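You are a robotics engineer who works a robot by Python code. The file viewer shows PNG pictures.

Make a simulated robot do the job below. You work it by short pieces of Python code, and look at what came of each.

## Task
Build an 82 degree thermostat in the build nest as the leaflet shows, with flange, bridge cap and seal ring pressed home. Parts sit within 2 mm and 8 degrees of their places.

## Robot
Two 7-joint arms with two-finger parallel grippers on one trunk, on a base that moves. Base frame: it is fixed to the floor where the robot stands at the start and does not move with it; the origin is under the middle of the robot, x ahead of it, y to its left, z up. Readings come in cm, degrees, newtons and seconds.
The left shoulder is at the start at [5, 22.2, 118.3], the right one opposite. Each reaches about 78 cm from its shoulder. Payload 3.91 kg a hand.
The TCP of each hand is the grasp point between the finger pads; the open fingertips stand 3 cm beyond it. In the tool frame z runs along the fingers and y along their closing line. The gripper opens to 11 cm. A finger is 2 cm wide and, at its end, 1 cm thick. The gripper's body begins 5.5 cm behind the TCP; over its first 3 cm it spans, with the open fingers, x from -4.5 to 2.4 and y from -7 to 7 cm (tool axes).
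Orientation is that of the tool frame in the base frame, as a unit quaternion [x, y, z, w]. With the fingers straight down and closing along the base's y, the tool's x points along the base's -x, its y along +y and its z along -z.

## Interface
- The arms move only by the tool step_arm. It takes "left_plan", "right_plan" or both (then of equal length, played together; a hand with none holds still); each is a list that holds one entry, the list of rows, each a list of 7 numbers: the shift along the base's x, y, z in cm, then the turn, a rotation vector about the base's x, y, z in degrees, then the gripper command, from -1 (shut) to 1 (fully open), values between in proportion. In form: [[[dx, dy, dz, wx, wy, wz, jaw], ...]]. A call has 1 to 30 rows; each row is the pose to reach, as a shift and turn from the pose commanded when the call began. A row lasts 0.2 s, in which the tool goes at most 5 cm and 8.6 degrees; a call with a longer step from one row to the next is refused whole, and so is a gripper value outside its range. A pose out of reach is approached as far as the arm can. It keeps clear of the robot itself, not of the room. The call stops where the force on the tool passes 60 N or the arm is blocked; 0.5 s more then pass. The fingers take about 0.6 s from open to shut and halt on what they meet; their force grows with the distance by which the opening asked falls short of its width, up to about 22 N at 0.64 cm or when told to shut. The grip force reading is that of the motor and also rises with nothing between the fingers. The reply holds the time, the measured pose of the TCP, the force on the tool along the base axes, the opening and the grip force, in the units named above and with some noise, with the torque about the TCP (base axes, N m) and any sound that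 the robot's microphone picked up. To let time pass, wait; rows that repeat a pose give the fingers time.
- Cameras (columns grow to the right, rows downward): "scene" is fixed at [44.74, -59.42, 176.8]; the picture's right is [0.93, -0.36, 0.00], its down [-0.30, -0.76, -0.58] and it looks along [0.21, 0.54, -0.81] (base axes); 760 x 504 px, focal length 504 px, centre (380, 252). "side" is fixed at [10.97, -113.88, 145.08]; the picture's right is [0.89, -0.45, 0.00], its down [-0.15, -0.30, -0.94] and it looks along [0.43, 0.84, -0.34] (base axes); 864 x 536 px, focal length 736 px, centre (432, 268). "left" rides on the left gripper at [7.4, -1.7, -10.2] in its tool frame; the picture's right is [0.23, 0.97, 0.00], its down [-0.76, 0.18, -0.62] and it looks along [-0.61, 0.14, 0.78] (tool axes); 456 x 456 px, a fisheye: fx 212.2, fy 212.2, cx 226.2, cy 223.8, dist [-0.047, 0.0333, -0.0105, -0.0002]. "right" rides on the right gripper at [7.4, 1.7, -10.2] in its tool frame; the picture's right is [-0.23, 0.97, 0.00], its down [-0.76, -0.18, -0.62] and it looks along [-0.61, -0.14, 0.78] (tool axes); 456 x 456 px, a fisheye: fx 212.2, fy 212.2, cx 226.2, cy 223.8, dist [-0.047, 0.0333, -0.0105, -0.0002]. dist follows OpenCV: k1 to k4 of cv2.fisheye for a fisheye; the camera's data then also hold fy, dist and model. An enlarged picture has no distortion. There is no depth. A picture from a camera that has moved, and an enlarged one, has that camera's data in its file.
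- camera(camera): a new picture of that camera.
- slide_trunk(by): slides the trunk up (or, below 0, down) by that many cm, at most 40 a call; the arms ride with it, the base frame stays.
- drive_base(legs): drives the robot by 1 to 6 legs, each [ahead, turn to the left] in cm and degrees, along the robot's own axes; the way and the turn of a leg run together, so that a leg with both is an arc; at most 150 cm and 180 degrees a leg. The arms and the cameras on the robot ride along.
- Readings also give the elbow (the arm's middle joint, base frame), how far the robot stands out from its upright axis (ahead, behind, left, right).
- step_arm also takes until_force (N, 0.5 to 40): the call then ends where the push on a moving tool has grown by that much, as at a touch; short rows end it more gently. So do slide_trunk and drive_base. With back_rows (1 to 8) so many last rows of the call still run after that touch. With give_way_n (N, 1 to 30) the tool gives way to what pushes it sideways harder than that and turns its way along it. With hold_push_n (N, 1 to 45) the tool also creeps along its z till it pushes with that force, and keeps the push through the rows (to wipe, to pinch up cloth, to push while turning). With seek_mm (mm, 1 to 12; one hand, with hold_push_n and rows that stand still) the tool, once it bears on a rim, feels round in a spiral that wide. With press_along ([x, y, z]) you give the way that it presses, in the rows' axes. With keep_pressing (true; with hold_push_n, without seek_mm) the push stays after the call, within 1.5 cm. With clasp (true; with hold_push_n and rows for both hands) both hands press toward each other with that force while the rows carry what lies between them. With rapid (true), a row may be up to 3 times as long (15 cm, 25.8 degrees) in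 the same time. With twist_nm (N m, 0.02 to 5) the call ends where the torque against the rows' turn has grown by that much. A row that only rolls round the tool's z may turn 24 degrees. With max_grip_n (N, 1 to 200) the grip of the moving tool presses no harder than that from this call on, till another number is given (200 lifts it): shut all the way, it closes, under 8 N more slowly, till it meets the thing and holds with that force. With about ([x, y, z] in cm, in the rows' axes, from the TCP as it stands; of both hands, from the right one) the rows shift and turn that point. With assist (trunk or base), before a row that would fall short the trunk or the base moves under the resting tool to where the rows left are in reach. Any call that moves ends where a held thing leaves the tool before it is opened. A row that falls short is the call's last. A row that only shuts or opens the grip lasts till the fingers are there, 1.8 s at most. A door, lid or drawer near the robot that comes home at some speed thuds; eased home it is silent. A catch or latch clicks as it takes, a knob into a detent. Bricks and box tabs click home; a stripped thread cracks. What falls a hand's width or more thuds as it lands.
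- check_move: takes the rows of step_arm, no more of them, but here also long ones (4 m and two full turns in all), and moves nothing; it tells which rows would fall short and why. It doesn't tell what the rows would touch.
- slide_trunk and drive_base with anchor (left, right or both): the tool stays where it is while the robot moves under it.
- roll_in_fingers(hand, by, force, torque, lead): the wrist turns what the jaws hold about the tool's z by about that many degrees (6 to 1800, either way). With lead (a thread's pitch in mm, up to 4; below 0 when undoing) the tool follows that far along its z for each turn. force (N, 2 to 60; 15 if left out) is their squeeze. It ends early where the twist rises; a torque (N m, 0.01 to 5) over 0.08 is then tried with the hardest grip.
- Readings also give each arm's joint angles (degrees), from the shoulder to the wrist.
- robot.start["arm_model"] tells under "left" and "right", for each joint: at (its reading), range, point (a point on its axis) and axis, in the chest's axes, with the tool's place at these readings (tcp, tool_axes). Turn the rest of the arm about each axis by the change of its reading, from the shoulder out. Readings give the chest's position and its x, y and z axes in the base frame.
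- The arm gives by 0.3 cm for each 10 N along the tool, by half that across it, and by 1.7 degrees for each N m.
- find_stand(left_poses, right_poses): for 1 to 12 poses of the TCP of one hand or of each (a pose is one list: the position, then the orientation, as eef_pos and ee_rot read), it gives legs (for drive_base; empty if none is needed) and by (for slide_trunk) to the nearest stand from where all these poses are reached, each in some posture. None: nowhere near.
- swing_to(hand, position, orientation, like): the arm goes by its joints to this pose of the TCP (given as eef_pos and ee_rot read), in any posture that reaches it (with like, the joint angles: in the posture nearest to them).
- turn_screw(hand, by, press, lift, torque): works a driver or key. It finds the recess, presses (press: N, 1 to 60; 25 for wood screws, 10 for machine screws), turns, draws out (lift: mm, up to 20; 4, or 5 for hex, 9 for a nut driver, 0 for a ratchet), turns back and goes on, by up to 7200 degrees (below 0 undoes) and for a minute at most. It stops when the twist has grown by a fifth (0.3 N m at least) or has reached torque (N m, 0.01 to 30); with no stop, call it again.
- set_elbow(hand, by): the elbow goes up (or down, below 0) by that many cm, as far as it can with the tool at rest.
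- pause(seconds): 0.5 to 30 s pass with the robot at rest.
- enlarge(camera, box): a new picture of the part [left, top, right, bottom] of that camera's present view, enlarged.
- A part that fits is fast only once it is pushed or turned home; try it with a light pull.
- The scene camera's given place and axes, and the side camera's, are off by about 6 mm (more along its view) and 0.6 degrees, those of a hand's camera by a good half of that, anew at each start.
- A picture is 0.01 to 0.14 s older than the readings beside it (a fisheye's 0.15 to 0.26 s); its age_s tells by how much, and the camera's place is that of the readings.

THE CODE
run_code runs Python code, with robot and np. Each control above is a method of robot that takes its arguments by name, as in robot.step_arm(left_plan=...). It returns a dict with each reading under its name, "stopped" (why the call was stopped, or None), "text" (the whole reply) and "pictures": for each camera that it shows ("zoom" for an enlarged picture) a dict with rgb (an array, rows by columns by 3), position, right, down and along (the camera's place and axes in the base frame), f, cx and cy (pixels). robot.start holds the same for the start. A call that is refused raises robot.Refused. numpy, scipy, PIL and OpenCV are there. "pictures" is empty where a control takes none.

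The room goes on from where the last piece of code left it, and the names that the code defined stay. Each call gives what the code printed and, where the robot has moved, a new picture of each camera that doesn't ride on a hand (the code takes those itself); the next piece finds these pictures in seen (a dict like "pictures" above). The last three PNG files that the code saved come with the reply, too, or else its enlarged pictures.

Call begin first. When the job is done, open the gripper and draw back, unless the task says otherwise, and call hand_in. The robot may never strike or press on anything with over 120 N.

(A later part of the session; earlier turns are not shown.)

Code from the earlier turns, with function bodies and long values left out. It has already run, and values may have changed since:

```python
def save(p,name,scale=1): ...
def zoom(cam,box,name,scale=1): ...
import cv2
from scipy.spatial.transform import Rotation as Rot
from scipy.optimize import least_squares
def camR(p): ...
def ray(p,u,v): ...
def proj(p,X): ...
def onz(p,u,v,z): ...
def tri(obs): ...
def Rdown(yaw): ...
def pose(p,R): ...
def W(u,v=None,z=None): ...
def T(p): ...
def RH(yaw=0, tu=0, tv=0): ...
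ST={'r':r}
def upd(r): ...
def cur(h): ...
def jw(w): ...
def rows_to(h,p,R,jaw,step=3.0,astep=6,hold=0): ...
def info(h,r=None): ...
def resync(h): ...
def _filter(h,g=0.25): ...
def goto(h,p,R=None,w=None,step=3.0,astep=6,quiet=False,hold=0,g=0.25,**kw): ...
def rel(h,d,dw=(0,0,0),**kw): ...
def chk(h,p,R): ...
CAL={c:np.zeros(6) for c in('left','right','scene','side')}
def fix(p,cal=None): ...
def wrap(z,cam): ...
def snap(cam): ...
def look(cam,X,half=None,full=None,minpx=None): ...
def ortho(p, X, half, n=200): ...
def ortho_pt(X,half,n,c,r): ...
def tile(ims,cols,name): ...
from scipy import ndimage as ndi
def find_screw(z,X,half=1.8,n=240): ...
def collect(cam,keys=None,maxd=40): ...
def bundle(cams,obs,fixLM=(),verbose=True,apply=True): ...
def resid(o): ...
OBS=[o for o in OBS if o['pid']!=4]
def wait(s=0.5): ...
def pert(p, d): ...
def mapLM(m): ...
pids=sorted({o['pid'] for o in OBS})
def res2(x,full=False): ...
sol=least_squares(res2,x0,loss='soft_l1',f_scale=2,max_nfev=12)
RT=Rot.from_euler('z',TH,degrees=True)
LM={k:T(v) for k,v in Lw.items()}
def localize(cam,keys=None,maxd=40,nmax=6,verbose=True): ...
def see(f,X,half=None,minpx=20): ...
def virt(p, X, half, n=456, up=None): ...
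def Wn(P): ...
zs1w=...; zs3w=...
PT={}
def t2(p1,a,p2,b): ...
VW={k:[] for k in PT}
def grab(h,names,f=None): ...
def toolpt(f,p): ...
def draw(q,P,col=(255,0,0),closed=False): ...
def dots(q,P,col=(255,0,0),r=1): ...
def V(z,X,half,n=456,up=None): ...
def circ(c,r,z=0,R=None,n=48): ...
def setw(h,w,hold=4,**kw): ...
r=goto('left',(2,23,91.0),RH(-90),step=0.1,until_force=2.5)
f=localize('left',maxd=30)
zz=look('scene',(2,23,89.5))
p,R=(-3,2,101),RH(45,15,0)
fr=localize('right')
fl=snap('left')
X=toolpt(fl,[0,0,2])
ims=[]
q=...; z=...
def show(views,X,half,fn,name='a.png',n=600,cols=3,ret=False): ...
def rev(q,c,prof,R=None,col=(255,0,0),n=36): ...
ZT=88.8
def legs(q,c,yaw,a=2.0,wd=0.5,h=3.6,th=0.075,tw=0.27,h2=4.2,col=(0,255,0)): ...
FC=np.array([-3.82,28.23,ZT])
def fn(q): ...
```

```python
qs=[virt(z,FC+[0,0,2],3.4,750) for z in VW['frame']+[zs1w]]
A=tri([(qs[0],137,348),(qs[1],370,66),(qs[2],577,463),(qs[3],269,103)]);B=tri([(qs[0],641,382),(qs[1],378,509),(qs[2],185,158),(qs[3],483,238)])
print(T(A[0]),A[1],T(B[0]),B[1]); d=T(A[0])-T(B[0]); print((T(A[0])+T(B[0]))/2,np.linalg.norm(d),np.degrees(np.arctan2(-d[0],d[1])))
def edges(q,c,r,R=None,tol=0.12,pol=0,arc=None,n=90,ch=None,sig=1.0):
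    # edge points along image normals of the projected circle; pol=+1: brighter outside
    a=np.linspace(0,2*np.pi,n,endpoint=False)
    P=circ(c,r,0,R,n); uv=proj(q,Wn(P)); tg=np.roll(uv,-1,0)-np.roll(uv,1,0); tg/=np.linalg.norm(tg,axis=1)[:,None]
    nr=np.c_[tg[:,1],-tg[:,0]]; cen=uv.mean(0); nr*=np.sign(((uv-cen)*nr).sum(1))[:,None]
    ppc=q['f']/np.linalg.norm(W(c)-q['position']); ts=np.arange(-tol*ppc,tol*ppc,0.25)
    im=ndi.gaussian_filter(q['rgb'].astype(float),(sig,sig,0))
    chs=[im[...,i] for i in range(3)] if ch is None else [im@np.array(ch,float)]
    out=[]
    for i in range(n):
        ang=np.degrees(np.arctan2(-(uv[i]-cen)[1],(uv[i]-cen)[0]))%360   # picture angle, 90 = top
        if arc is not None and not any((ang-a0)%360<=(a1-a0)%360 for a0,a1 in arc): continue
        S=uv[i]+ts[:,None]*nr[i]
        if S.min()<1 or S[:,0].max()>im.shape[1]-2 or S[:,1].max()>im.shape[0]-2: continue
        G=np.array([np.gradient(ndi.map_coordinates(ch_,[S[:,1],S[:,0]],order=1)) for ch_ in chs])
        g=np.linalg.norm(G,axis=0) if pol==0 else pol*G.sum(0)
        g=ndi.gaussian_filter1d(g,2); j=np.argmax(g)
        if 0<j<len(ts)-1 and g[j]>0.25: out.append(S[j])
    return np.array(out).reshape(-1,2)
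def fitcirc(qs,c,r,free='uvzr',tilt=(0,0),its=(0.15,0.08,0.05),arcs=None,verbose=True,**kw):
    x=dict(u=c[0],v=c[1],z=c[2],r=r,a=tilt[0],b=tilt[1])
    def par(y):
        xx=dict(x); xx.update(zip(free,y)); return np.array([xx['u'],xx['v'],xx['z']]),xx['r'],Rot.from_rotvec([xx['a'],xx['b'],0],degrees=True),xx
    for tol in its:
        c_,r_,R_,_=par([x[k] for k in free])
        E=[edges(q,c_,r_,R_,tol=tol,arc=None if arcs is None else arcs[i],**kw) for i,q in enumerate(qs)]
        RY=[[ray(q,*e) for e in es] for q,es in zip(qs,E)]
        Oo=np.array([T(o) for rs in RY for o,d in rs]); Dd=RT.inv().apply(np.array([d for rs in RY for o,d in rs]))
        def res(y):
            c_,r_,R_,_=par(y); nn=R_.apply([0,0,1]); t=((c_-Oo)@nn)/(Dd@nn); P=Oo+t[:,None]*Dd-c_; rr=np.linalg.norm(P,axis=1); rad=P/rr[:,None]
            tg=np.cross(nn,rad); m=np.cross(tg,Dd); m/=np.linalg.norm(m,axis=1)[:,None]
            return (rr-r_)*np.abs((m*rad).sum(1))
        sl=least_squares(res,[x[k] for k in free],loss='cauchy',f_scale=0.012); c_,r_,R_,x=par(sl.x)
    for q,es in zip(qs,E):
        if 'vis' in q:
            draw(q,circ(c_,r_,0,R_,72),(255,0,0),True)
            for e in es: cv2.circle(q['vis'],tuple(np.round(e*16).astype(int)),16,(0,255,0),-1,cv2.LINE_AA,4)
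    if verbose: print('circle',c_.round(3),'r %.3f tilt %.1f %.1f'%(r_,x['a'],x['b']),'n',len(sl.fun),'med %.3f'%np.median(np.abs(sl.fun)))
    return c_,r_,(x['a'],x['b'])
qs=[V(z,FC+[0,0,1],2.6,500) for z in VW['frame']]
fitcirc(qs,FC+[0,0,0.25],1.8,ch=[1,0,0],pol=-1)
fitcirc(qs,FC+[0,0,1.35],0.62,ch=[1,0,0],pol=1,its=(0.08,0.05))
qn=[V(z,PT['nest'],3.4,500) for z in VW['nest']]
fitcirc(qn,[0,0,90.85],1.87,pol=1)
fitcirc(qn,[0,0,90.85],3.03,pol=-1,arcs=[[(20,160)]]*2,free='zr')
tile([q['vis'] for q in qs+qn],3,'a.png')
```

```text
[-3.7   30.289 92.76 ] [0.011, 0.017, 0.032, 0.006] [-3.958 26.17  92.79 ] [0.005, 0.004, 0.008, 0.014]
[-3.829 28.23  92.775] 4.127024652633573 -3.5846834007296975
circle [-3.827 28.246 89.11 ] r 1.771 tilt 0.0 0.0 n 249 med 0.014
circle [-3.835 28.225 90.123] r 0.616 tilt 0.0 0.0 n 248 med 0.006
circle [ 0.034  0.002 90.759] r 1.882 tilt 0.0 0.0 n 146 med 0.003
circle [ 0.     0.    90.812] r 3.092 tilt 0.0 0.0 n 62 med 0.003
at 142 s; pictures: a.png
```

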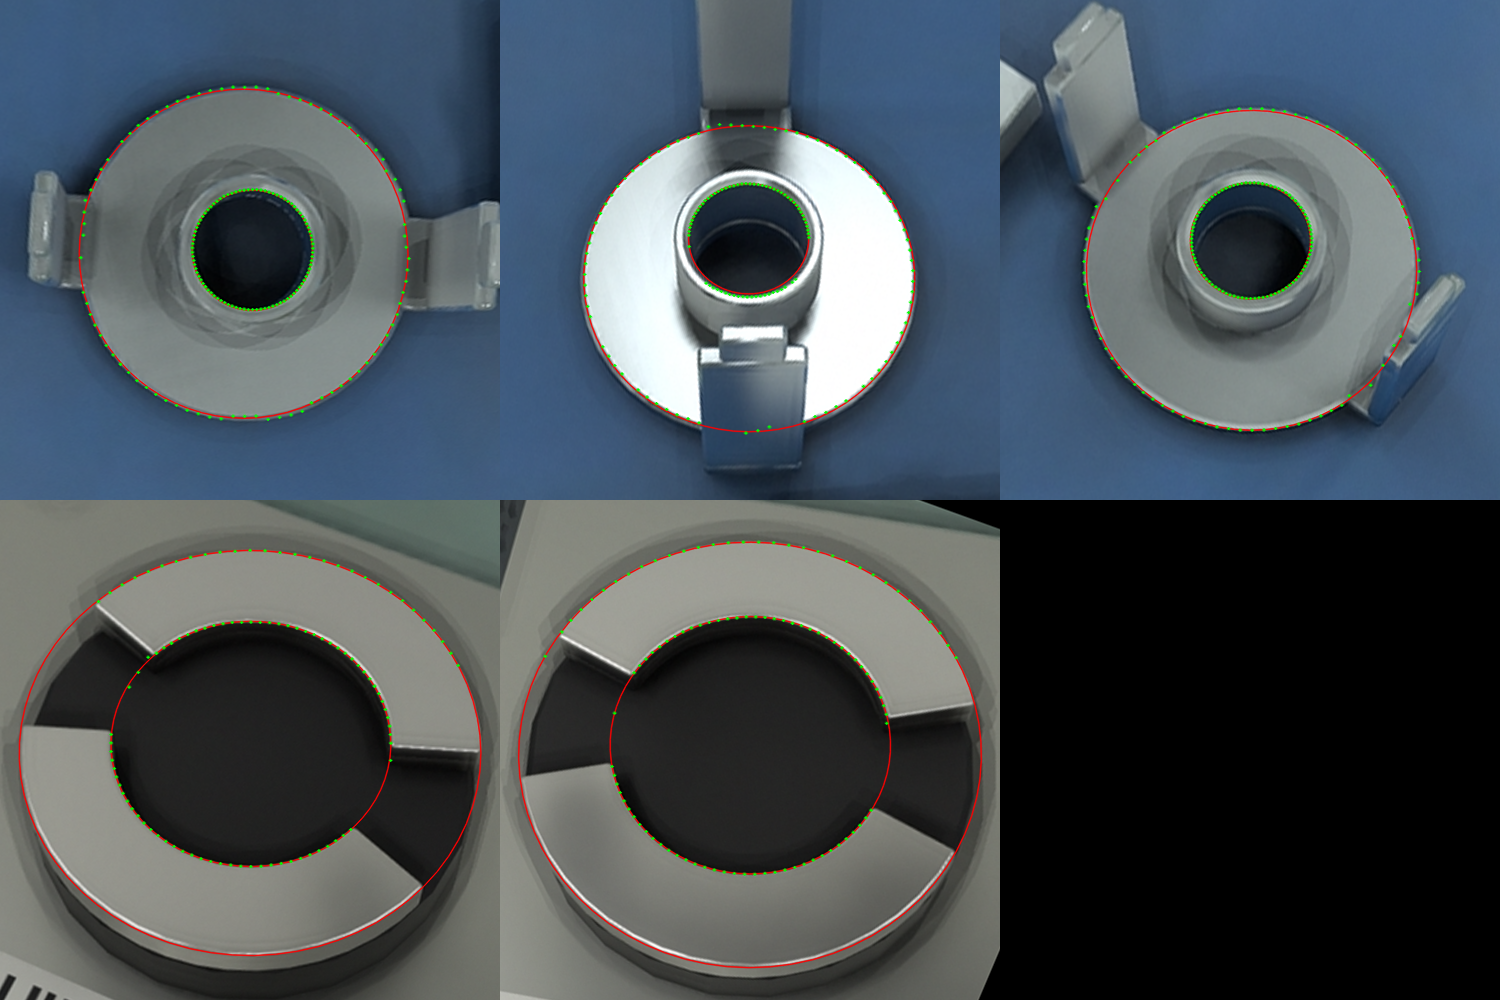

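```python
rng=np.random.default_rng(0)
def hover(h,p,R,tol=0.05,tolz=0.1,tola=0.45,maxit=10,vis=True,pt=None,keys=None,up=0.35,verbose=True,lat=0.1):
    """bring the tool point pt (tool frame; default TCP) to bench point p, as the screws tell"""
    p=np.array(p,float); pt=np.zeros(3) if pt is None else np.array(pt,float)
    tgt=T(W(p)-R.apply(pt)); bias=np.zeros(3); rb=np.zeros(3); hist=[]; f=None; dv=np.zeros(3)
    for it in range(maxit):
        Rc=Rot.from_rotvec(rb,degrees=True)*R
        if it>0 and up>0:
            goto(h,tgt+bias+np.r_[rng.normal(0,lat,2),up*(0.8+0.5*rng.random())],Rc,quiet=True,g=0)
        r=goto(h,tgt+bias,Rc,quiet=True,g=0,step=1.5 if it==0 else 0.2,hold=1)
        if r['stopped']: info(h); return None
        if vis: f=localize(h,keys=keys,nmax=4,verbose=False); c,Rm=f['true']
        else: c,Rm=cur(h)
        e=T(c+Rm.apply(pt))-p; er=(Rm*R.inv()).as_rotvec(degrees=True)
        hist.append(e.round(2))
        if np.hypot(e[0],e[1])<tol and abs(e[2])<tolz and np.abs(er).max()<tola: break
        g=0.6 if it==0 else 0.35
        bias-=g*e; rb-=g*er*0.7
    if verbose: print('hover',h,'tries',it+1,'err',e.round(3),'rot',RT.inv().apply(er).round(2),'d',RT.inv().apply(f['d'][:3]).round(2) if vis else ''); info(h)
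    return f
FC=np.array([-3.83,28.23,88.88])
goto('left',(FC[0],FC[1],99),RH(-3.6),w=5.4)
f=localize('left'); save(f,'a.png',2)
goto('left',(FC[0],FC[1],96.5),RH(-3.6))
f=localize('left')
def fing(q,f,col=(255,255,0)):
    for sg in(-1,1): draw(q,[toolpt(f,[x,sg*f['w']/2,zz]) for x,zz in[(1,1),(1,3),(-1,3),(-1,1)]],col)
z=see(f,FC+[0,0,2.5],4); q=V(z,FC+[0,0,2.5],4,700); fing(q,f); rev(q,FC,[(1.8,0.2),(0.62,1.25)]); legs(q,FC,-3.6,a=2.06,h=3.4,h2=3.9); tile([q['vis']],1,'b.png')
```

```text
l T [-3.74 28.26 98.94] yaw -3.3 lean -0.16 -0.32 F [-1.4  1.2 -0.1] w 5.37 g 0.0 t 145.1  
loc left ['a1', 'd1', 'bn'] d [-0.07  0.1  -0.1 ] [-0.03 -0.09  0.16] res 0.006 true [-3.79 28.36 98.83]
l T [-3.95 28.19 96.32] yaw -3.4 lean -0.05 -0.34 F [0.4 0.3 0.3] w 5.37 g 0.0 t 146.2  
loc left ['a1', 'bn'] d [0.   0.06 0.12] [0.02 0.   0.02] res 0.001 true [-3.96 28.23 96.49]
at 147 s; pictures: scene, side, a.png, b.png
```

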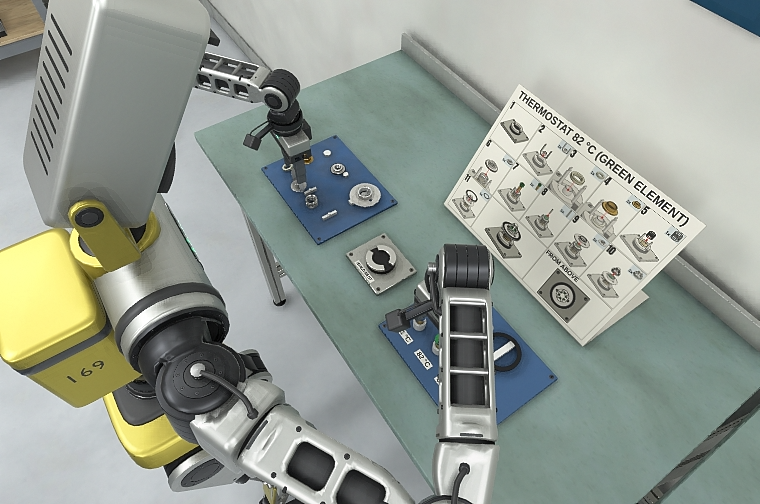

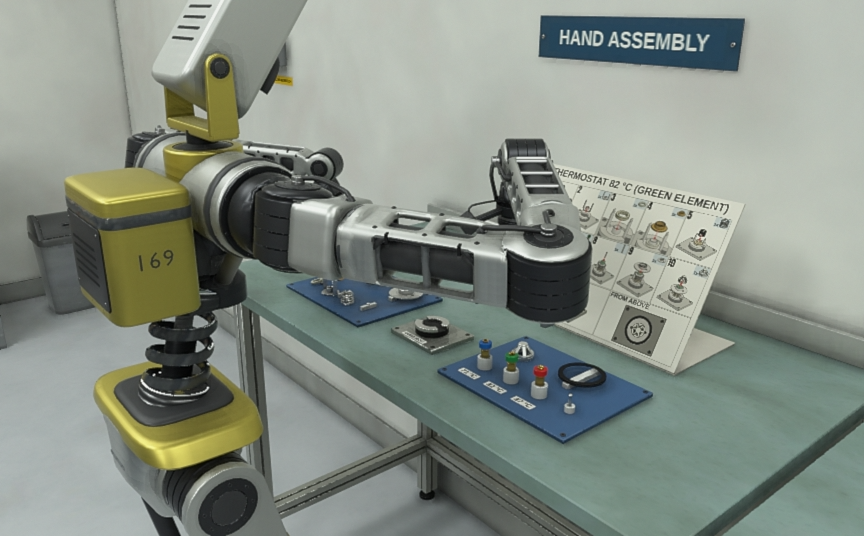

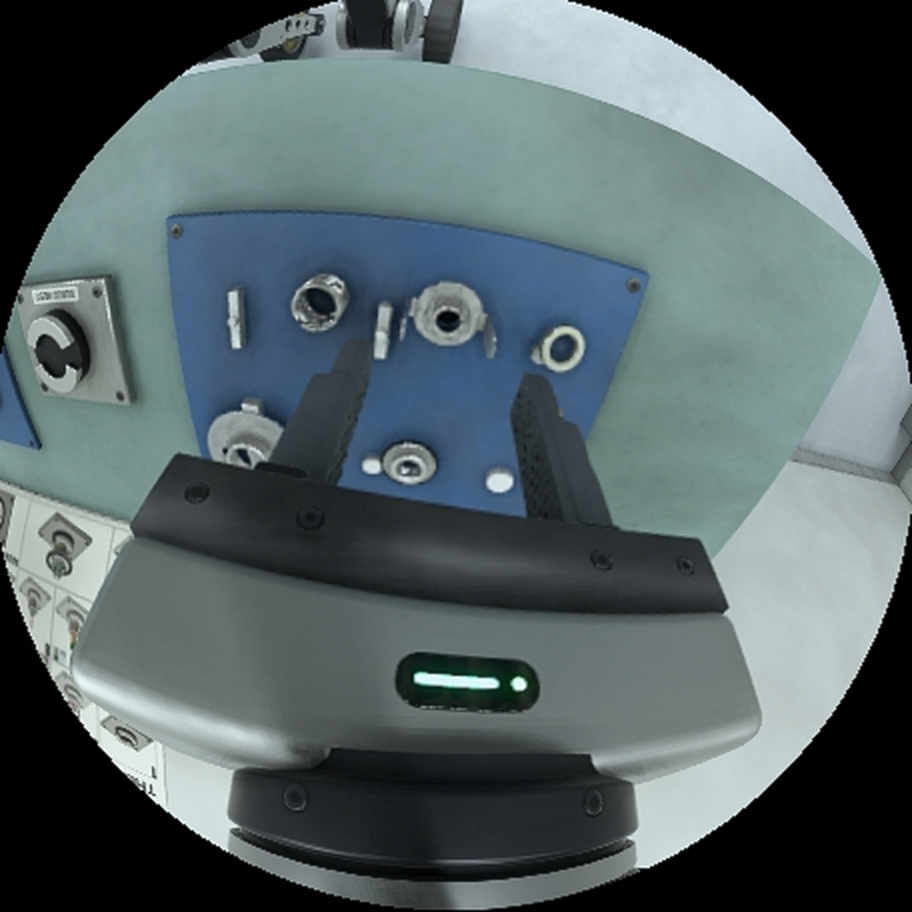

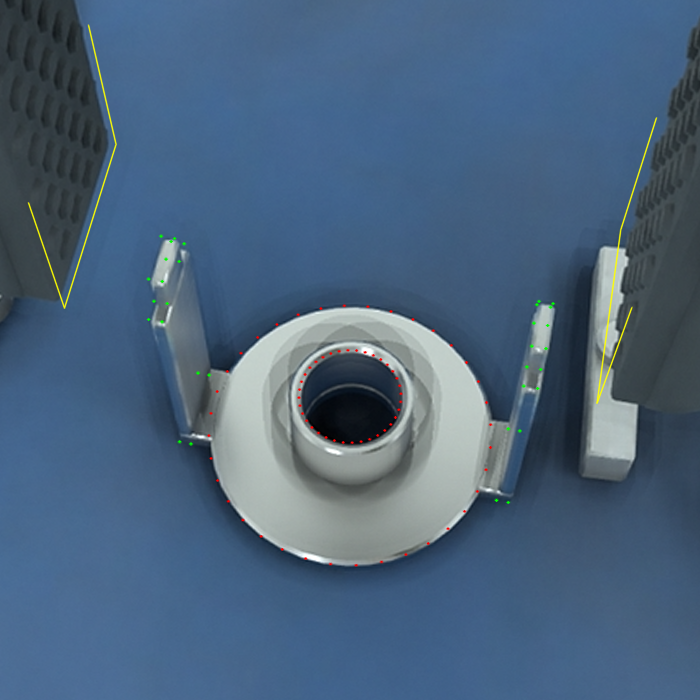

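```python
YO={'left':-0.05,'right':0.0}
goto('left',(FC[0],FC[1],94.2),RH(-3.6),step=0.6,until_force=4)
f=hover('left',(FC[0],FC[1],93.85),RH(-3.6),pt=(0,YO['left'],0),tol=0.08,tolz=0.2)
setw('left',4.7)
r=setw('left',0,hold=6,max_grip_n=8)
f=localize('left')
z=see(f,FC+[0,0,1.5],3.4); q=V(z,FC+[0,0,1.5],3.4,700); fing(q,f); rev(q,FC,[(1.8,0.2),(0.62,1.25)]); legs(q,FC,-3.6,a=2.06,h=3.4,h2=3.9); tile([q['vis']],1,'b.png')
```

```text
l T [-3.81 28.35 94.22] yaw -3.3 lean 0.03 0.23 F [ 0.9 -0.9  0.3] w 5.37 g 0.1 t 148.1  
hover left tries 10 err [-0.028  0.039 -0.124] rot [ 0.13  0.11 -0.1 ] d [-0.08  0.02 -0.01]
l T [-3.78 28.3  93.74] yaw -3.7 lean 0.10 -0.13 F [ 0.  -0.3 -0.4] w 5.37 g 0.0 t 166.5  
l T [-3.81 28.32 93.75] yaw -3.8 lean -0.45 0.07 F [-0.1  0.1  0.2] w 4.68 g 0.0 t 167.7  
l T [-3.81 28.32 93.74] yaw -3.8 lean -0.45 0.07 F [ 0.1  0.1 -0.1] w 4.28 g 6.3 t 169.7  
loc left ['a1'] d [-0.04  0.   -0.02] [-0.01  0.01  0.02] res 0.001 true [-3.84 28.32 93.72]
at 170 s; pictures: scene, side, b.png
```

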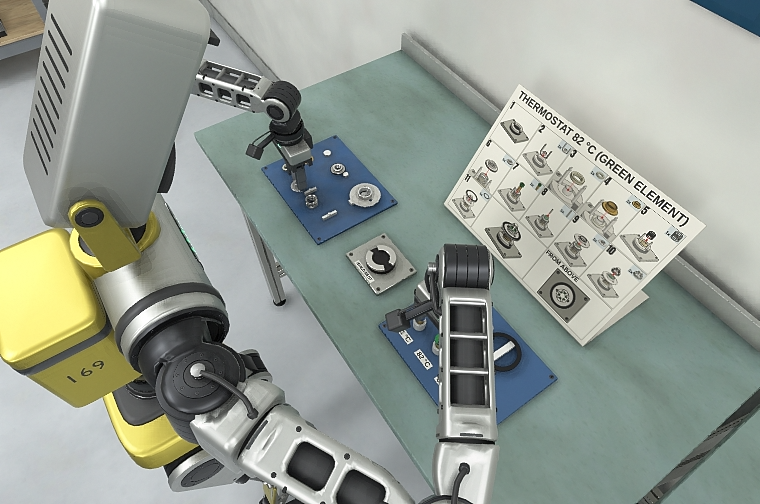

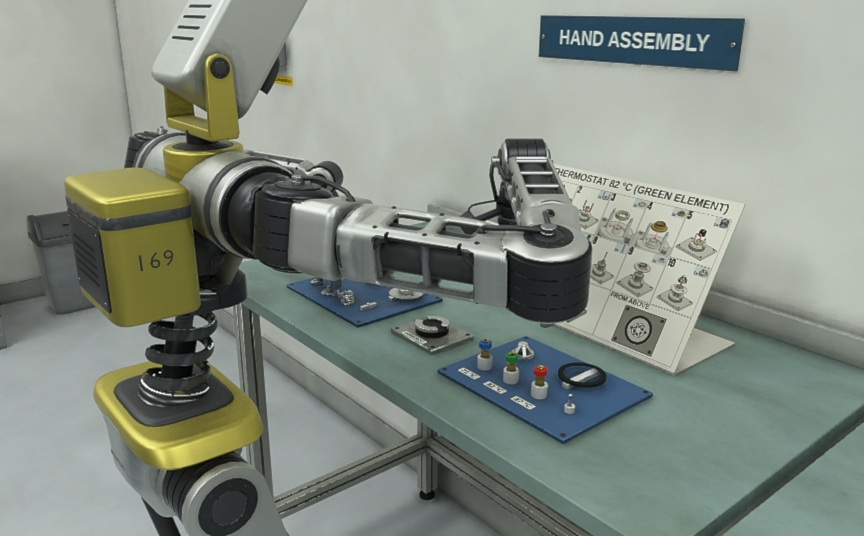

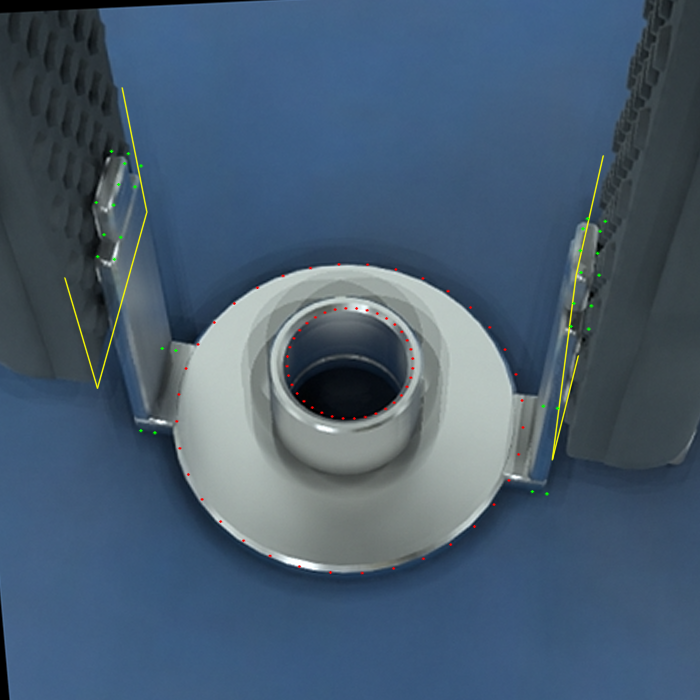

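```python
def intool(f,P):
    c,R=f.get('true',None) or f['tcp']; return R.inv().apply(W(P)-c)
q=V(z,FC+[0,0,1],2.6,600)
c1,_,_=fitcirc([q],FC+[0,0,0.23],1.79,ch=[1,0,0],pol=-1,free='uvr'); c2,_,_=fitcirc([q],FC+[0,0,1.243],0.62,ch=[1,0,0],pol=1,its=(0.1,0.05),free='uvr',arcs=[[(0,180)]])
p1=intool(f,c1);p2=intool(f,c2); print(p1,p2); ims=[q['vis']]
rel('left',(0,0,1.5),step=0.4); rel('left',(0,0,5),step=1.5)
goto('left',(0,0,99.5),RH(0),step=2)
goto('left',(0,0,96.6),RH(0),step=1)
f=localize('left')
X=toolpt(f,p1); z=see(f,X+[0,0,0.5],3.6); q=V(z,X+[0,0,0.5],3.4,600)
c1,_,_=fitcirc([q],X,1.79,ch=[1,0,0],pol=-1,free='uvr',arcs=[[(200,340)]],its=(0.08,0.05)); c2,_,_=fitcirc([q],toolpt(f,p2),0.62,ch=[1,0,0],pol=1,its=(0.1,0.05),free='uvr',arcs=[[(0,180)]])
print(intool(f,c1),intool(f,c2)); ims.append(q['vis'])
zz=look('side',(0,0,92)); q=V(zz,(0,0,92),4,600); rev(q,X,[(1.8,0),(0.62,1.01)]); ims.append(q['vis'])
tile(ims,3,'a.png')
```

```text
circle [-3.857 28.274 89.11 ] r 1.783 tilt 0.0 0.0 n 84 med 0.004
circle [-3.74  28.278 90.123] r 0.602 tilt 0.0 0.0 n 33 med 0.008
[ 0.048 -0.043  4.61 ] [-0.076 -0.032  3.598]
l T [-3.88 28.3  95.36] yaw -3.8 lean -0.45 0.07 F [-0.7  0.5 -0.3] w 4.28 g 6.2 t 171.3  
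l T [ -3.84  28.45 100.51] yaw -3.8 lean -0.45 0.07 F [-0.2 -0.4  0.4] w 4.28 g 6.6 t 172.6  
l T [-0.19  0.01 99.64] yaw -0.2 lean 0.00 0.00 F [-0.3  0.3 -0.6] w 4.28 g 5.7 t 176.0  
l T [ 0.03 -0.1  96.47] yaw -0.2 lean 0.00 0.00 F [ 0.1  0.8 -0.2] w 4.28 g 6.5 t 177.0  
loc left ['dn', 'an', 'd1'] d [ 0.01  0.14 -0.13] [ 0.05  0.01 -0.05] res 0.003 true [ 0.05  0.04 96.37]
circle [-0.039 -0.064 91.765] r 1.778 tilt 0.0 0.0 n 23 med 0.013
circle [ 0.089 -0.055 92.777] r 0.617 tilt 0.0 0.0 n 35 med 0.005
[ 0.088 -0.108  4.61 ] [-0.04  -0.098  3.598]
at 178 s; pictures: scene, side, a.png
```

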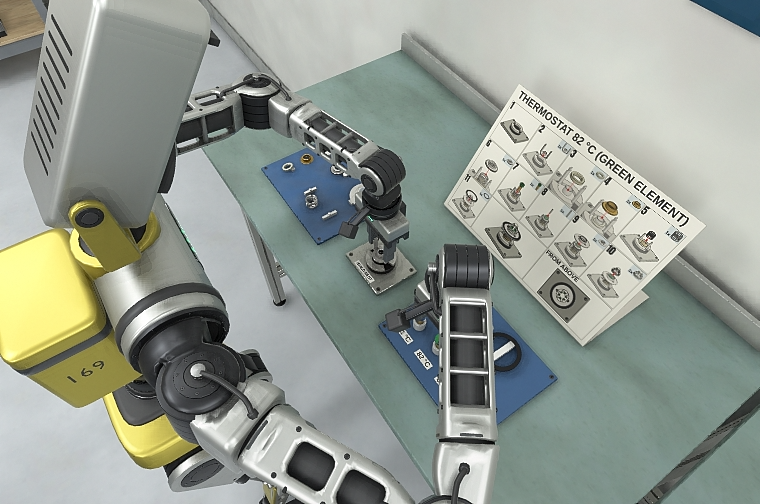

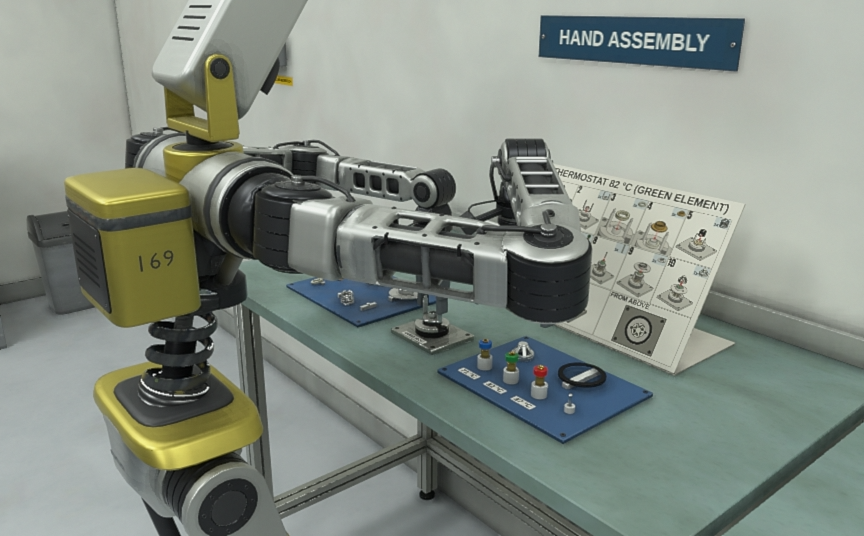

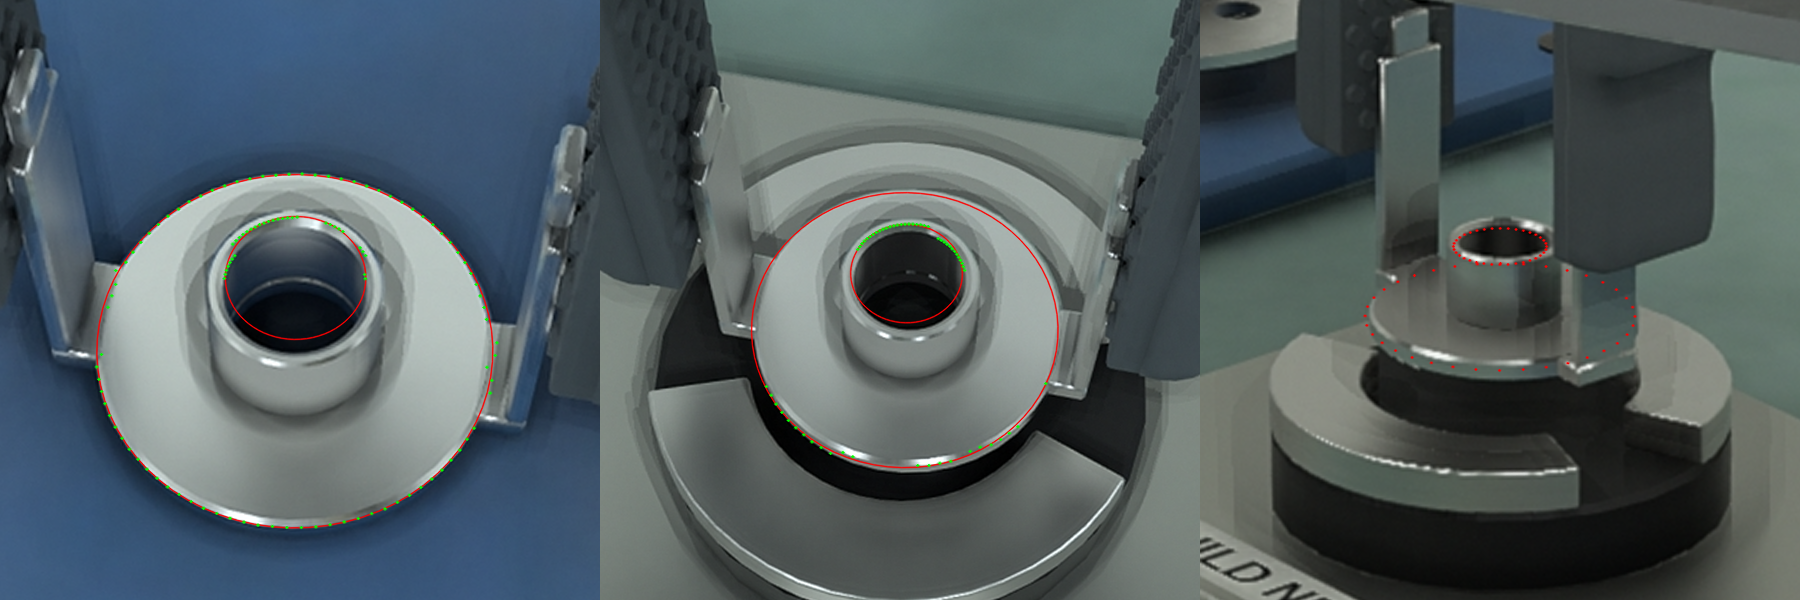

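```python
pf=np.array([0.07,-0.105,4.61])
f=hover('left',(0.01,0,91.25),RH(0),pt=pf,tol=0.045,tolz=0.12,tola=0.6,maxit=14)
X=toolpt(f,pf); z=see(f,X+[0,0,0.5],3.6); q=V(z,X+[0,0,0.5],3.0,700); rev(q,X,[(1.8,0),(0.62,1.01)]); rev(q,(0,0,90.8),[(1.88,0)],col=(0,255,0))
zz=look('side',(0,0,91.5)); q2=V(zz,(0,0,91.5),3.4,700); rev(q2,X,[(1.8,0),(0.62,1.01)])
tile([q['vis'],q2['vis']],2,'a.png')
```

```text
hover left tries 3 err [-0.022 -0.004  0.071] rot [ 0.03 -0.13  0.18] d [ 0.05  0.03 -0.01]
l T [-0.    0.06 95.94] yaw 0.2 lean -0.11 0.01 F [ 0.4  0.1 -0.2] w 4.28 g 6.9 t 182.3
at 182 s; pictures: scene, side, a.png
```

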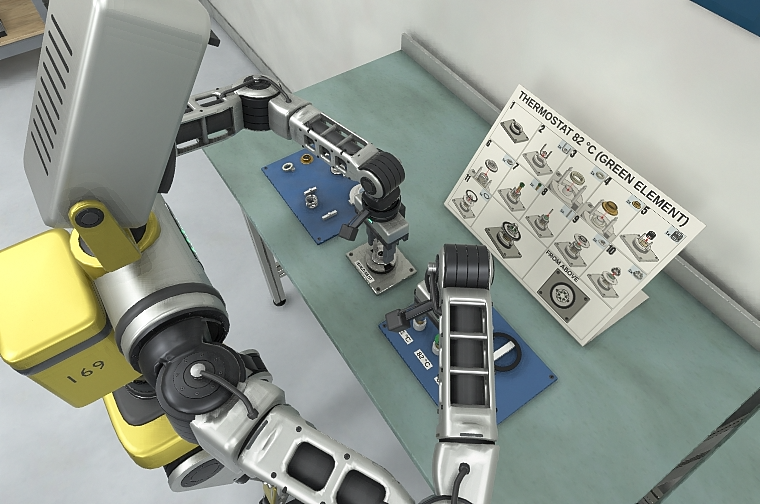

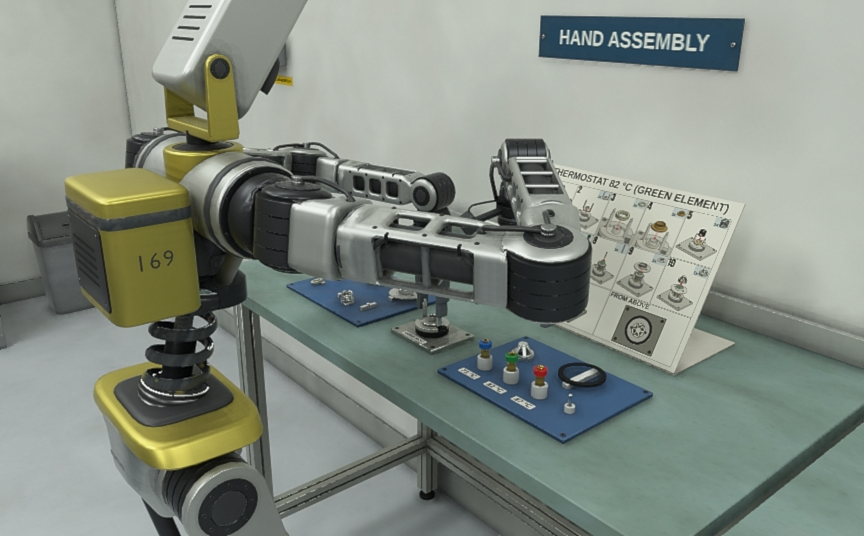

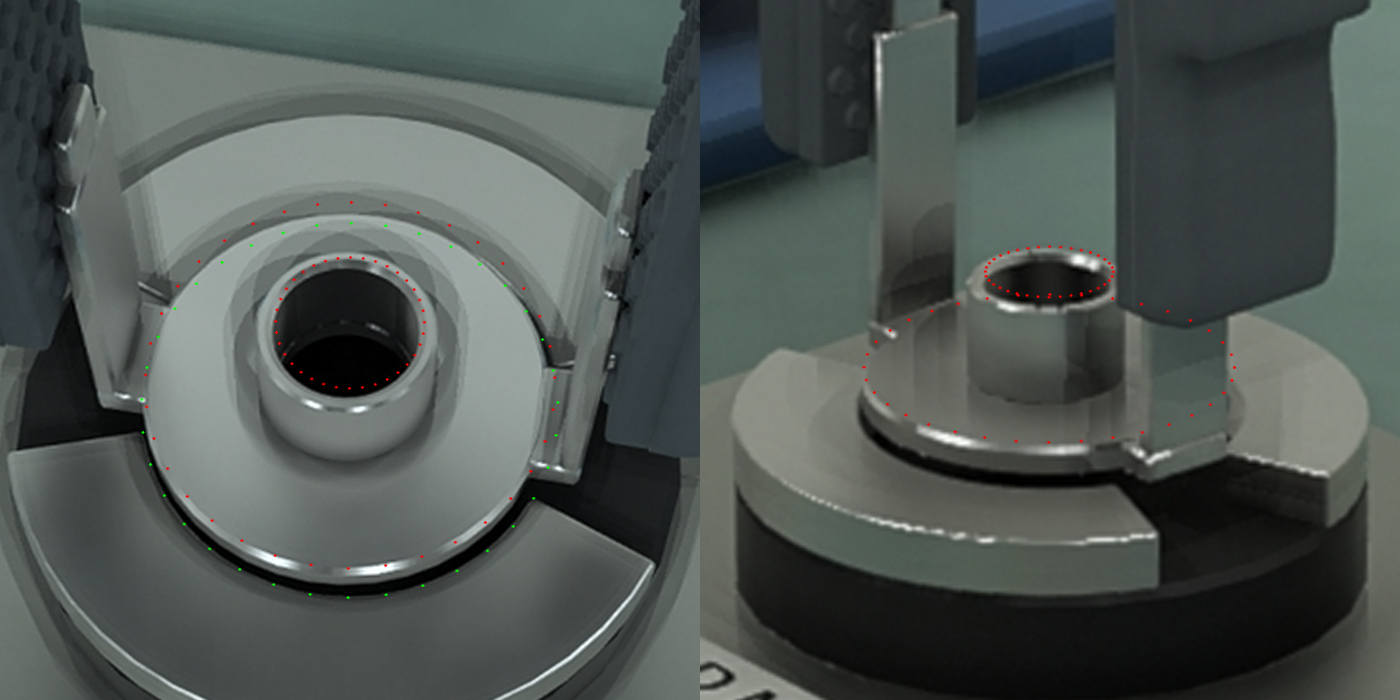

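```python
def camintool(z):
    c,R=z['tcp']; return R.inv().apply(z['raw']['position']-c), R.inv().apply(z['raw']['along'])
print(camintool(z),camintool(f))
for o in OBS[::9]: print(o['cam'],camintool(o['p']))
ims=[]
for i in range(3):
    f=localize('left'); X=toolpt(f,pf); z=see(f,X+[0,0,0.5],3.6); q=V(z,X+[0,0,0.5],3.0,600); rev(q,X,[(1.8,0),(0.62,1.01)]); fing(q,f); print(camintool(z),z['age_s']); ims.append(q['vis'])
tile(ims,3,'a.png')
```

```text
(array([  7.475,  -1.773, -10.124]), array([-0.606,  0.141,  0.783])) (array([  7.475,  -1.773, -10.124]), array([-0.606,  0.141,  0.783]))
left (array([  7.387,  -1.805, -10.079]), array([-0.607,  0.141,  0.783]))
left (array([  7.318,  -1.821, -10.059]), array([-0.607,  0.142,  0.782]))
left (array([  7.454,  -1.712, -10.124]), array([-0.608,  0.142,  0.781]))
left (array([  7.426,  -1.635, -10.08 ]), array([-0.606,  0.141,  0.783]))
left (array([  7.479,  -1.565, -10.109]), array([-0.608,  0.142,  0.781]))
left (array([  7.459,  -1.558, -10.138]), array([-0.607,  0.141,  0.782]))
left (array([  7.34 ,  -1.823, -10.206]), array([-0.607,  0.144,  0.782]))
right (array([ 7.414,  1.727, -9.878]), array([-0.609, -0.141,  0.781]))
right (array([ 7.472,  1.699, -9.848]), array([-0.607, -0.141,  0.782]))
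right (array([  7.316,   1.531, -10.013]), array([-0.607, -0.141,  0.782]))
loc left ['dn', 'an', 'd1'] d [0.06 0.04 0.  ] [ 0.04 -0.01  0.  ] res 0.002 true [ 0.07  0.11 95.95]
(array([  7.487,  -1.78 , -10.115]), array([-0.606,  0.142,  0.783])) 0.24
loc left ['dn', 'an', 'd1'] d [ 0.06  0.04 -0.01] [ 0.03 -0.01  0.01] res 0.002 true [ 0.07  0.11 95.94]
(array([  7.487,  -1.78 , -10.125]), array([-0.606,  0.142,  0.783])) 0.249
loc left ['dn', 'an', 'd1'] d [ 0.05  0.04 -0.01] [ 0.04 -0.01 -0.  ] res 0.002 true [ 0.06  0.11 95.94]
(array([  7.487,  -1.78 , -10.125]), array([-0.606,  0.141,  0.783])) 0.258
at 184 s; pictures: scene, side, a.png
```

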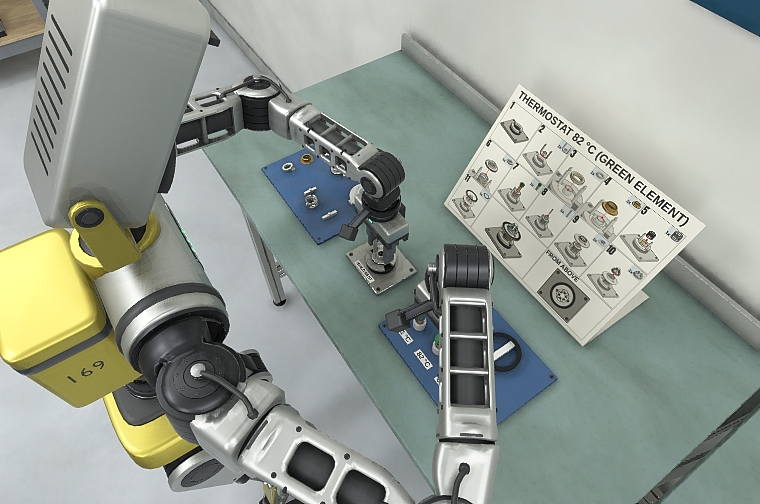

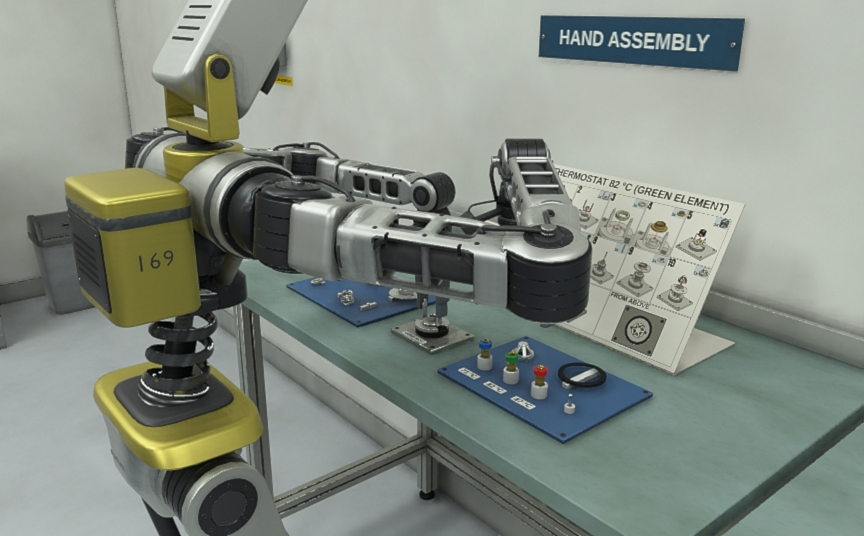

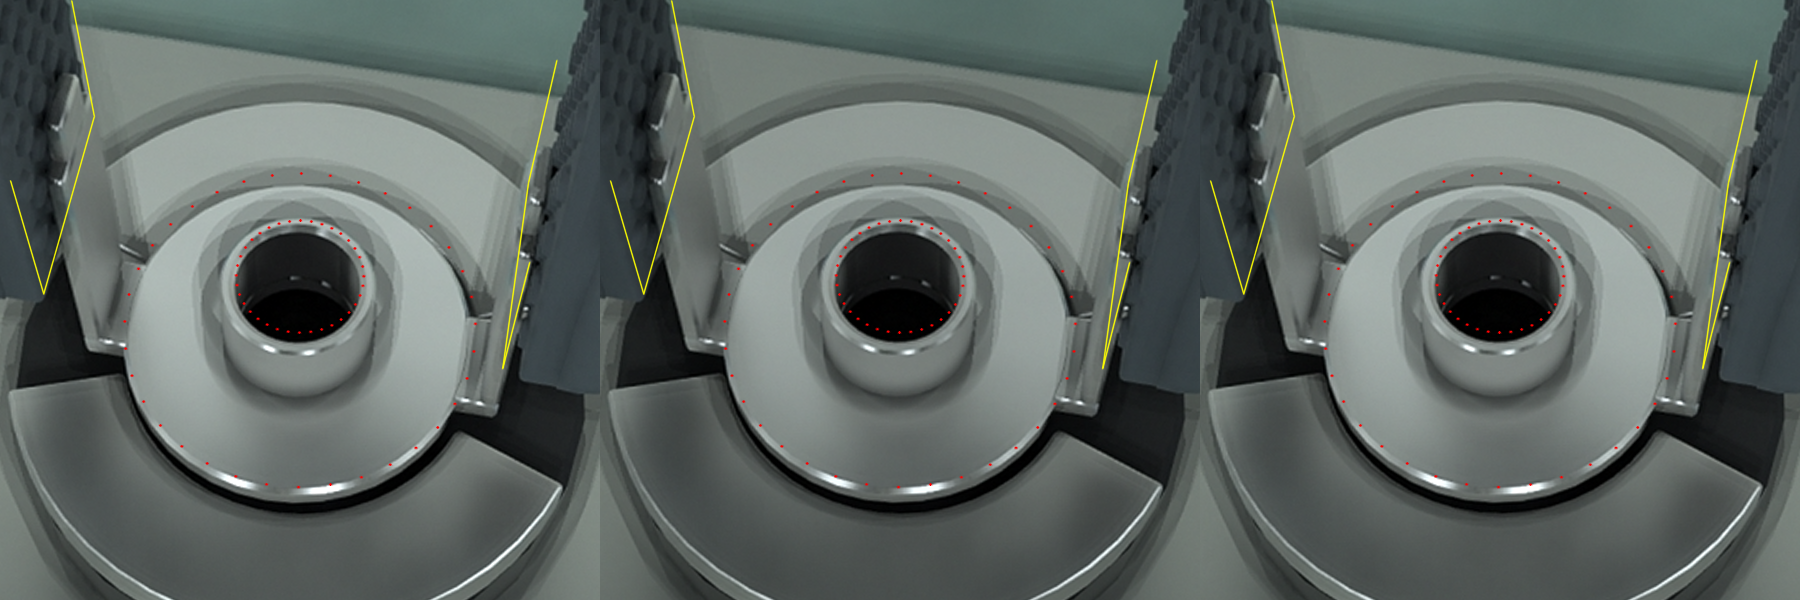

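```python
MOUNT={}
for h in('left','right'):
    oo=[o['p'] for o in OBS if o['cam']==h]
    Rs=Rot.from_matrix([o['tcp'][1].inv().as_matrix()@camR(o['raw']).T for o in oo]); Rm=Rs.mean()
    MOUNT[h]=(np.mean([camintool(o)[0] for o in oo],0),Rm); print(h,MOUNT[h][0],np.degrees((Rs*Rm.inv()).magnitude()).max())
def retie(p):
    h=p['cam']; Rc=Rot.from_matrix(camR(p['raw']).T); Rt=Rc*MOUNT[h][1].inv()
    q=dict(p); q['tcp']=(p['tcp'][0],Rt); q['raw']=dict(p['raw']); q['raw']['position']=p['tcp'][0]+Rt.apply(MOUNT[h][0]); return q
OBS0=OBS; OBS=[dict(o,p=retie(o['p'])) for o in OBS0]
x0=np.r_[0,0,0,2,25,2,-25,8.2,10.2,19.2,25.2,89.165,88.96,CAL['left'],CAL['right'],np.zeros(6*len(pids))]
sol2=least_squares(res2,x0,loss='soft_l1',f_scale=2,max_nfev=12)
print(sol2.x[:13]); print(sol2.x[13:25]); print(np.c_[pids,sol2.x[25:].reshape(-1,6)]); e=res2(sol2.x,True); print(np.sqrt((e**2).sum(1).mean()))
print(sol.x[25:].reshape(-1,6).std(0),sol2.x[25:].reshape(-1,6).std(0))
```

```text
left [  7.424  -1.708 -10.158] 0.1930258781165342
right [ 7.387  1.691 -9.948] 0.15571103608392906
[ -0.01    0.097   0.008   2.1    25.007   2.091 -25.002   8.204  10.203  19.208  25.21   89.16   88.96 ]
[ 0.36   0.311 -0.486  0.097  0.322  0.026  0.193 -0.002  0.484 -0.131 -0.065 -0.047]
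[[ 5.    -0.033  0.022 -0.064  0.016  0.007  0.022]
 [ 6.    -0.035 -0.052 -0.083 -0.003  0.023 -0.021]
 [ 7.     0.026  0.002  0.006 -0.009 -0.035 -0.082]
 [ 8.     0.027  0.032 -0.012  0.004  0.019  0.038]
 [ 9.     0.009  0.019 -0.051 -0.006 -0.01   0.04 ]
 [10.    -0.062 -0.067  0.041  0.006  0.027 -0.033]
 [11.    -0.037  0.008  0.005 -0.004  0.004  0.029]
 [12.    -0.031  0.096  0.038  0.02   0.015 -0.036]
 [13.     0.061  0.013  0.057 -0.008 -0.029  0.02 ]
 [14.    -0.07   0.038  0.01   0.007  0.023  0.02 ]
 [15.    -0.073 -0.078  0.079 -0.034  0.017 -0.074]
 [16.    -0.017  0.055 -0.026  0.013  0.013  0.033]
 [17.     0.105 -0.094 -0.006 -0.032 -0.048  0.029]
 [18.     0.066  0.019  0.019  0.018 -0.028 -0.003]
 [19.    -0.053 -0.047 -0.111 -0.009  0.037 -0.026]
 [20.    -0.021  0.031  0.022 -0.     0.003  0.027]
 [21.     0.042  0.023 -0.018  0.005 -0.005  0.024]
 [22.     0.003 -0.11   0.07  -0.042  0.005 -0.023]
 [23.    -0.084  0.018  0.016  0.013  0.023 -0.01 ]]
0.007097271045411993
[0.022 0.034 0.06  0.043 0.066 0.063] [0.051 0.053 0.049 0.017 0.023 0.036]
at 184 s; pictures: none, as the robot has not moved
```

```python
def retie(p,a=0.5):
    h=p['cam']; Rc=Rot.from_matrix(camR(p['raw']).T); Rt=Rc*MOUNT[h][1].inv(); off=Rt.apply(MOUNT[h][0])
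    cp=a*(p['tcp'][0]+off)+(1-a)*np.array(p['raw']['position'])
    q=dict(p); q['read']=p['tcp']; q['tcp']=(cp-off,Rt); q['raw']=dict(p['raw']); q['raw']['position']=cp; return q
for a in (0.0,0.5):
    OBS=[dict(o,p=retie(o['p'],a)) for o in OBS0]
    def res3(x):
        r_=res2(x); n=6*len(pids); r_[-n:]=(x[25:].reshape(-1,6)/np.array([.05,.05,.05,.05,.05,.05])).ravel(); return r_
    sol3=least_squares(res3,sol2.x,max_nfev=10,x_scale='jac')
    e=res2(sol3.x,True); print(a,np.sqrt((e**2).sum(1).mean()),sol3.x[25:].reshape(-1,6).std(0)); print(sol3.x[:13]); print(sol3.x[13:25])
```

```text
0.0 0.004922260813315816 [0.034 0.04  0.062 0.014 0.02  0.047]
[  0.009   0.005   0.      2.005  25.004   2.009 -25.006   8.202  10.2    19.209  25.206  89.175  88.97 ]
[ 0.327  0.29  -0.513  0.066  0.301  0.033  0.164 -0.034  0.43  -0.149 -0.072 -0.031]
0.5 0.004787719689611683 [0.032 0.038 0.043 0.012 0.02  0.047]
[  0.003   0.068   0.006   2.069  25.007   2.069 -25.001   8.202  10.201  19.208  25.206  89.173  88.969]
[ 0.35   0.317 -0.495  0.07   0.307  0.032  0.186  0.     0.469 -0.144 -0.068 -0.036]
at 184 s; pictures: none, as the robot has not moved
```

```python
CAL['left']=sol3.x[13:19].copy(); CAL['right']=sol3.x[19:25].copy(); WB=RT.apply([0.068,0.006,0.008])
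def wrap(z,cam):
    z=dict(z); z['raw']={k:z[k] for k in('position','right','down','along')}; z['cam']=cam
    if cam in('left','right'):
        z['tcp']=cur(cam); z['w']=ST['r'][cam+'_gripper_width']; z=retie(z)
        z['raw']['position']=z['raw']['position']-WB; z['tcp']=(z['tcp'][0]-WB,z['tcp'][1])
    return fix(z)
def localize(cam,keys=None,maxd=40,nmax=6,verbose=True):
    wait(0.5); f=snap(cam); obs=[]
    ks=sorted(keys or LM,key=lambda k:np.linalg.norm(W(LM[k])-f['position']))
    for k in ks:
        c=proj(f,W(LM[k]))[0]
        if np.hypot(c[0]-226,c[1]-224)>185 or c[1]>250 or np.linalg.norm(W(LM[k])-f['position'])>maxd: continue
        try: z=look(cam,LM[k],full=f,minpx=24)
        except robot.Refused: continue
        uv,P,rad,ecc,sc,vis=find_screw(z,LM[k],half=0.9,n=120)
        if ecc<0.15 and 0.19<rad<0.245 and sc>0.2: obs.append((k,z,uv))
        if len(obs)>=nmax: break
    def res(d):
        out=[]
        for k,z,uv in obs:
            a,dd=ray(pert(z,d),*uv); v=W(LM[k])-a; out+=list((v-dd*(v@dd))/0.006)
        return np.r_[out,d/np.array([.05,.05,.05,.02,.02,.05])]
    sl=least_squares(res,np.zeros(6),loss='soft_l1',f_scale=2.5); d=sl.x
    f['d']=d; f['true']=(f['tcp'][0]+d[:3],Rot.from_rotvec(d[3:],degrees=True)*f['tcp'][1]); f['n']=len(obs)
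    if verbose: print('loc',cam,[o[0] for o in obs],'d',RT.inv().apply(d[:3]).round(2),d[3:].round(2),'res %.3f'%(np.abs(sl.fun[:-6]).max()*0.006 if obs else -1),'true',T(f['true'][0]).round(2))
    return f
def meas_frame(f,pf):
    X=toolpt(f,pf); z=see(f,X+[0,0,0.5],3.6); q=V(z,X+[0,0,0.5],3.0,600)
    c1,_,_=fitcirc([q],X,1.79,free='uv',its=(0.2,0.1,0.05),ch=[1,1,1],pol=-1); fing(q,f); return intool(f,c1),q
f=localize('left'); pf,q=meas_frame(f,[0.1,-0.05,4.65]); print(pf); ims=[q['vis']]
f=hover('left',(0.01,0,91.25),RH(0),pt=pf,tol=0.045,tolz=0.12,tola=0.6,maxit=14)
pf2,q=meas_frame(f,pf); print(pf2); ims.append(q['vis'])
X=toolpt(f,pf2)
zz=look('side',(0,0,91.5)); q2=V(zz,(0,0,91.5),3.4,600); rev(q2,X,[(1.8,0),(0.62,1.01)])
tile(ims+[q2['vis']],3,'a.png')
```

```text
loc left ['dn', 'an', 'd1'] d [ 0.05 -0.01 -0.03] [ 0.   -0.   -0.02] res 0.002 true [-0.05  0.   95.89]
circle [-0.082  0.013 91.241] r 1.790 tilt 0.0 0.0 n 77 med 0.006
[0.031 0.017 4.65 ]
hover left tries 7 err [ 0.001 -0.015 -0.07 ] rot [0.06 0.1  0.19] d [ 0.1   0.02 -0.  ]
l T [-0.06 -0.03 95.9 ] yaw 0.2 lean 0.01 0.11 F [-0.6 -0.1 -0.3] w 4.28 g 6.7 t 196.7  
circle [ 0.01  -0.013 91.18 ] r 1.790 tilt 0.0 0.0 n 79 med 0.010
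[0.033 0.019 4.65 ]
at 197 s; pictures: scene, side, a.png
```

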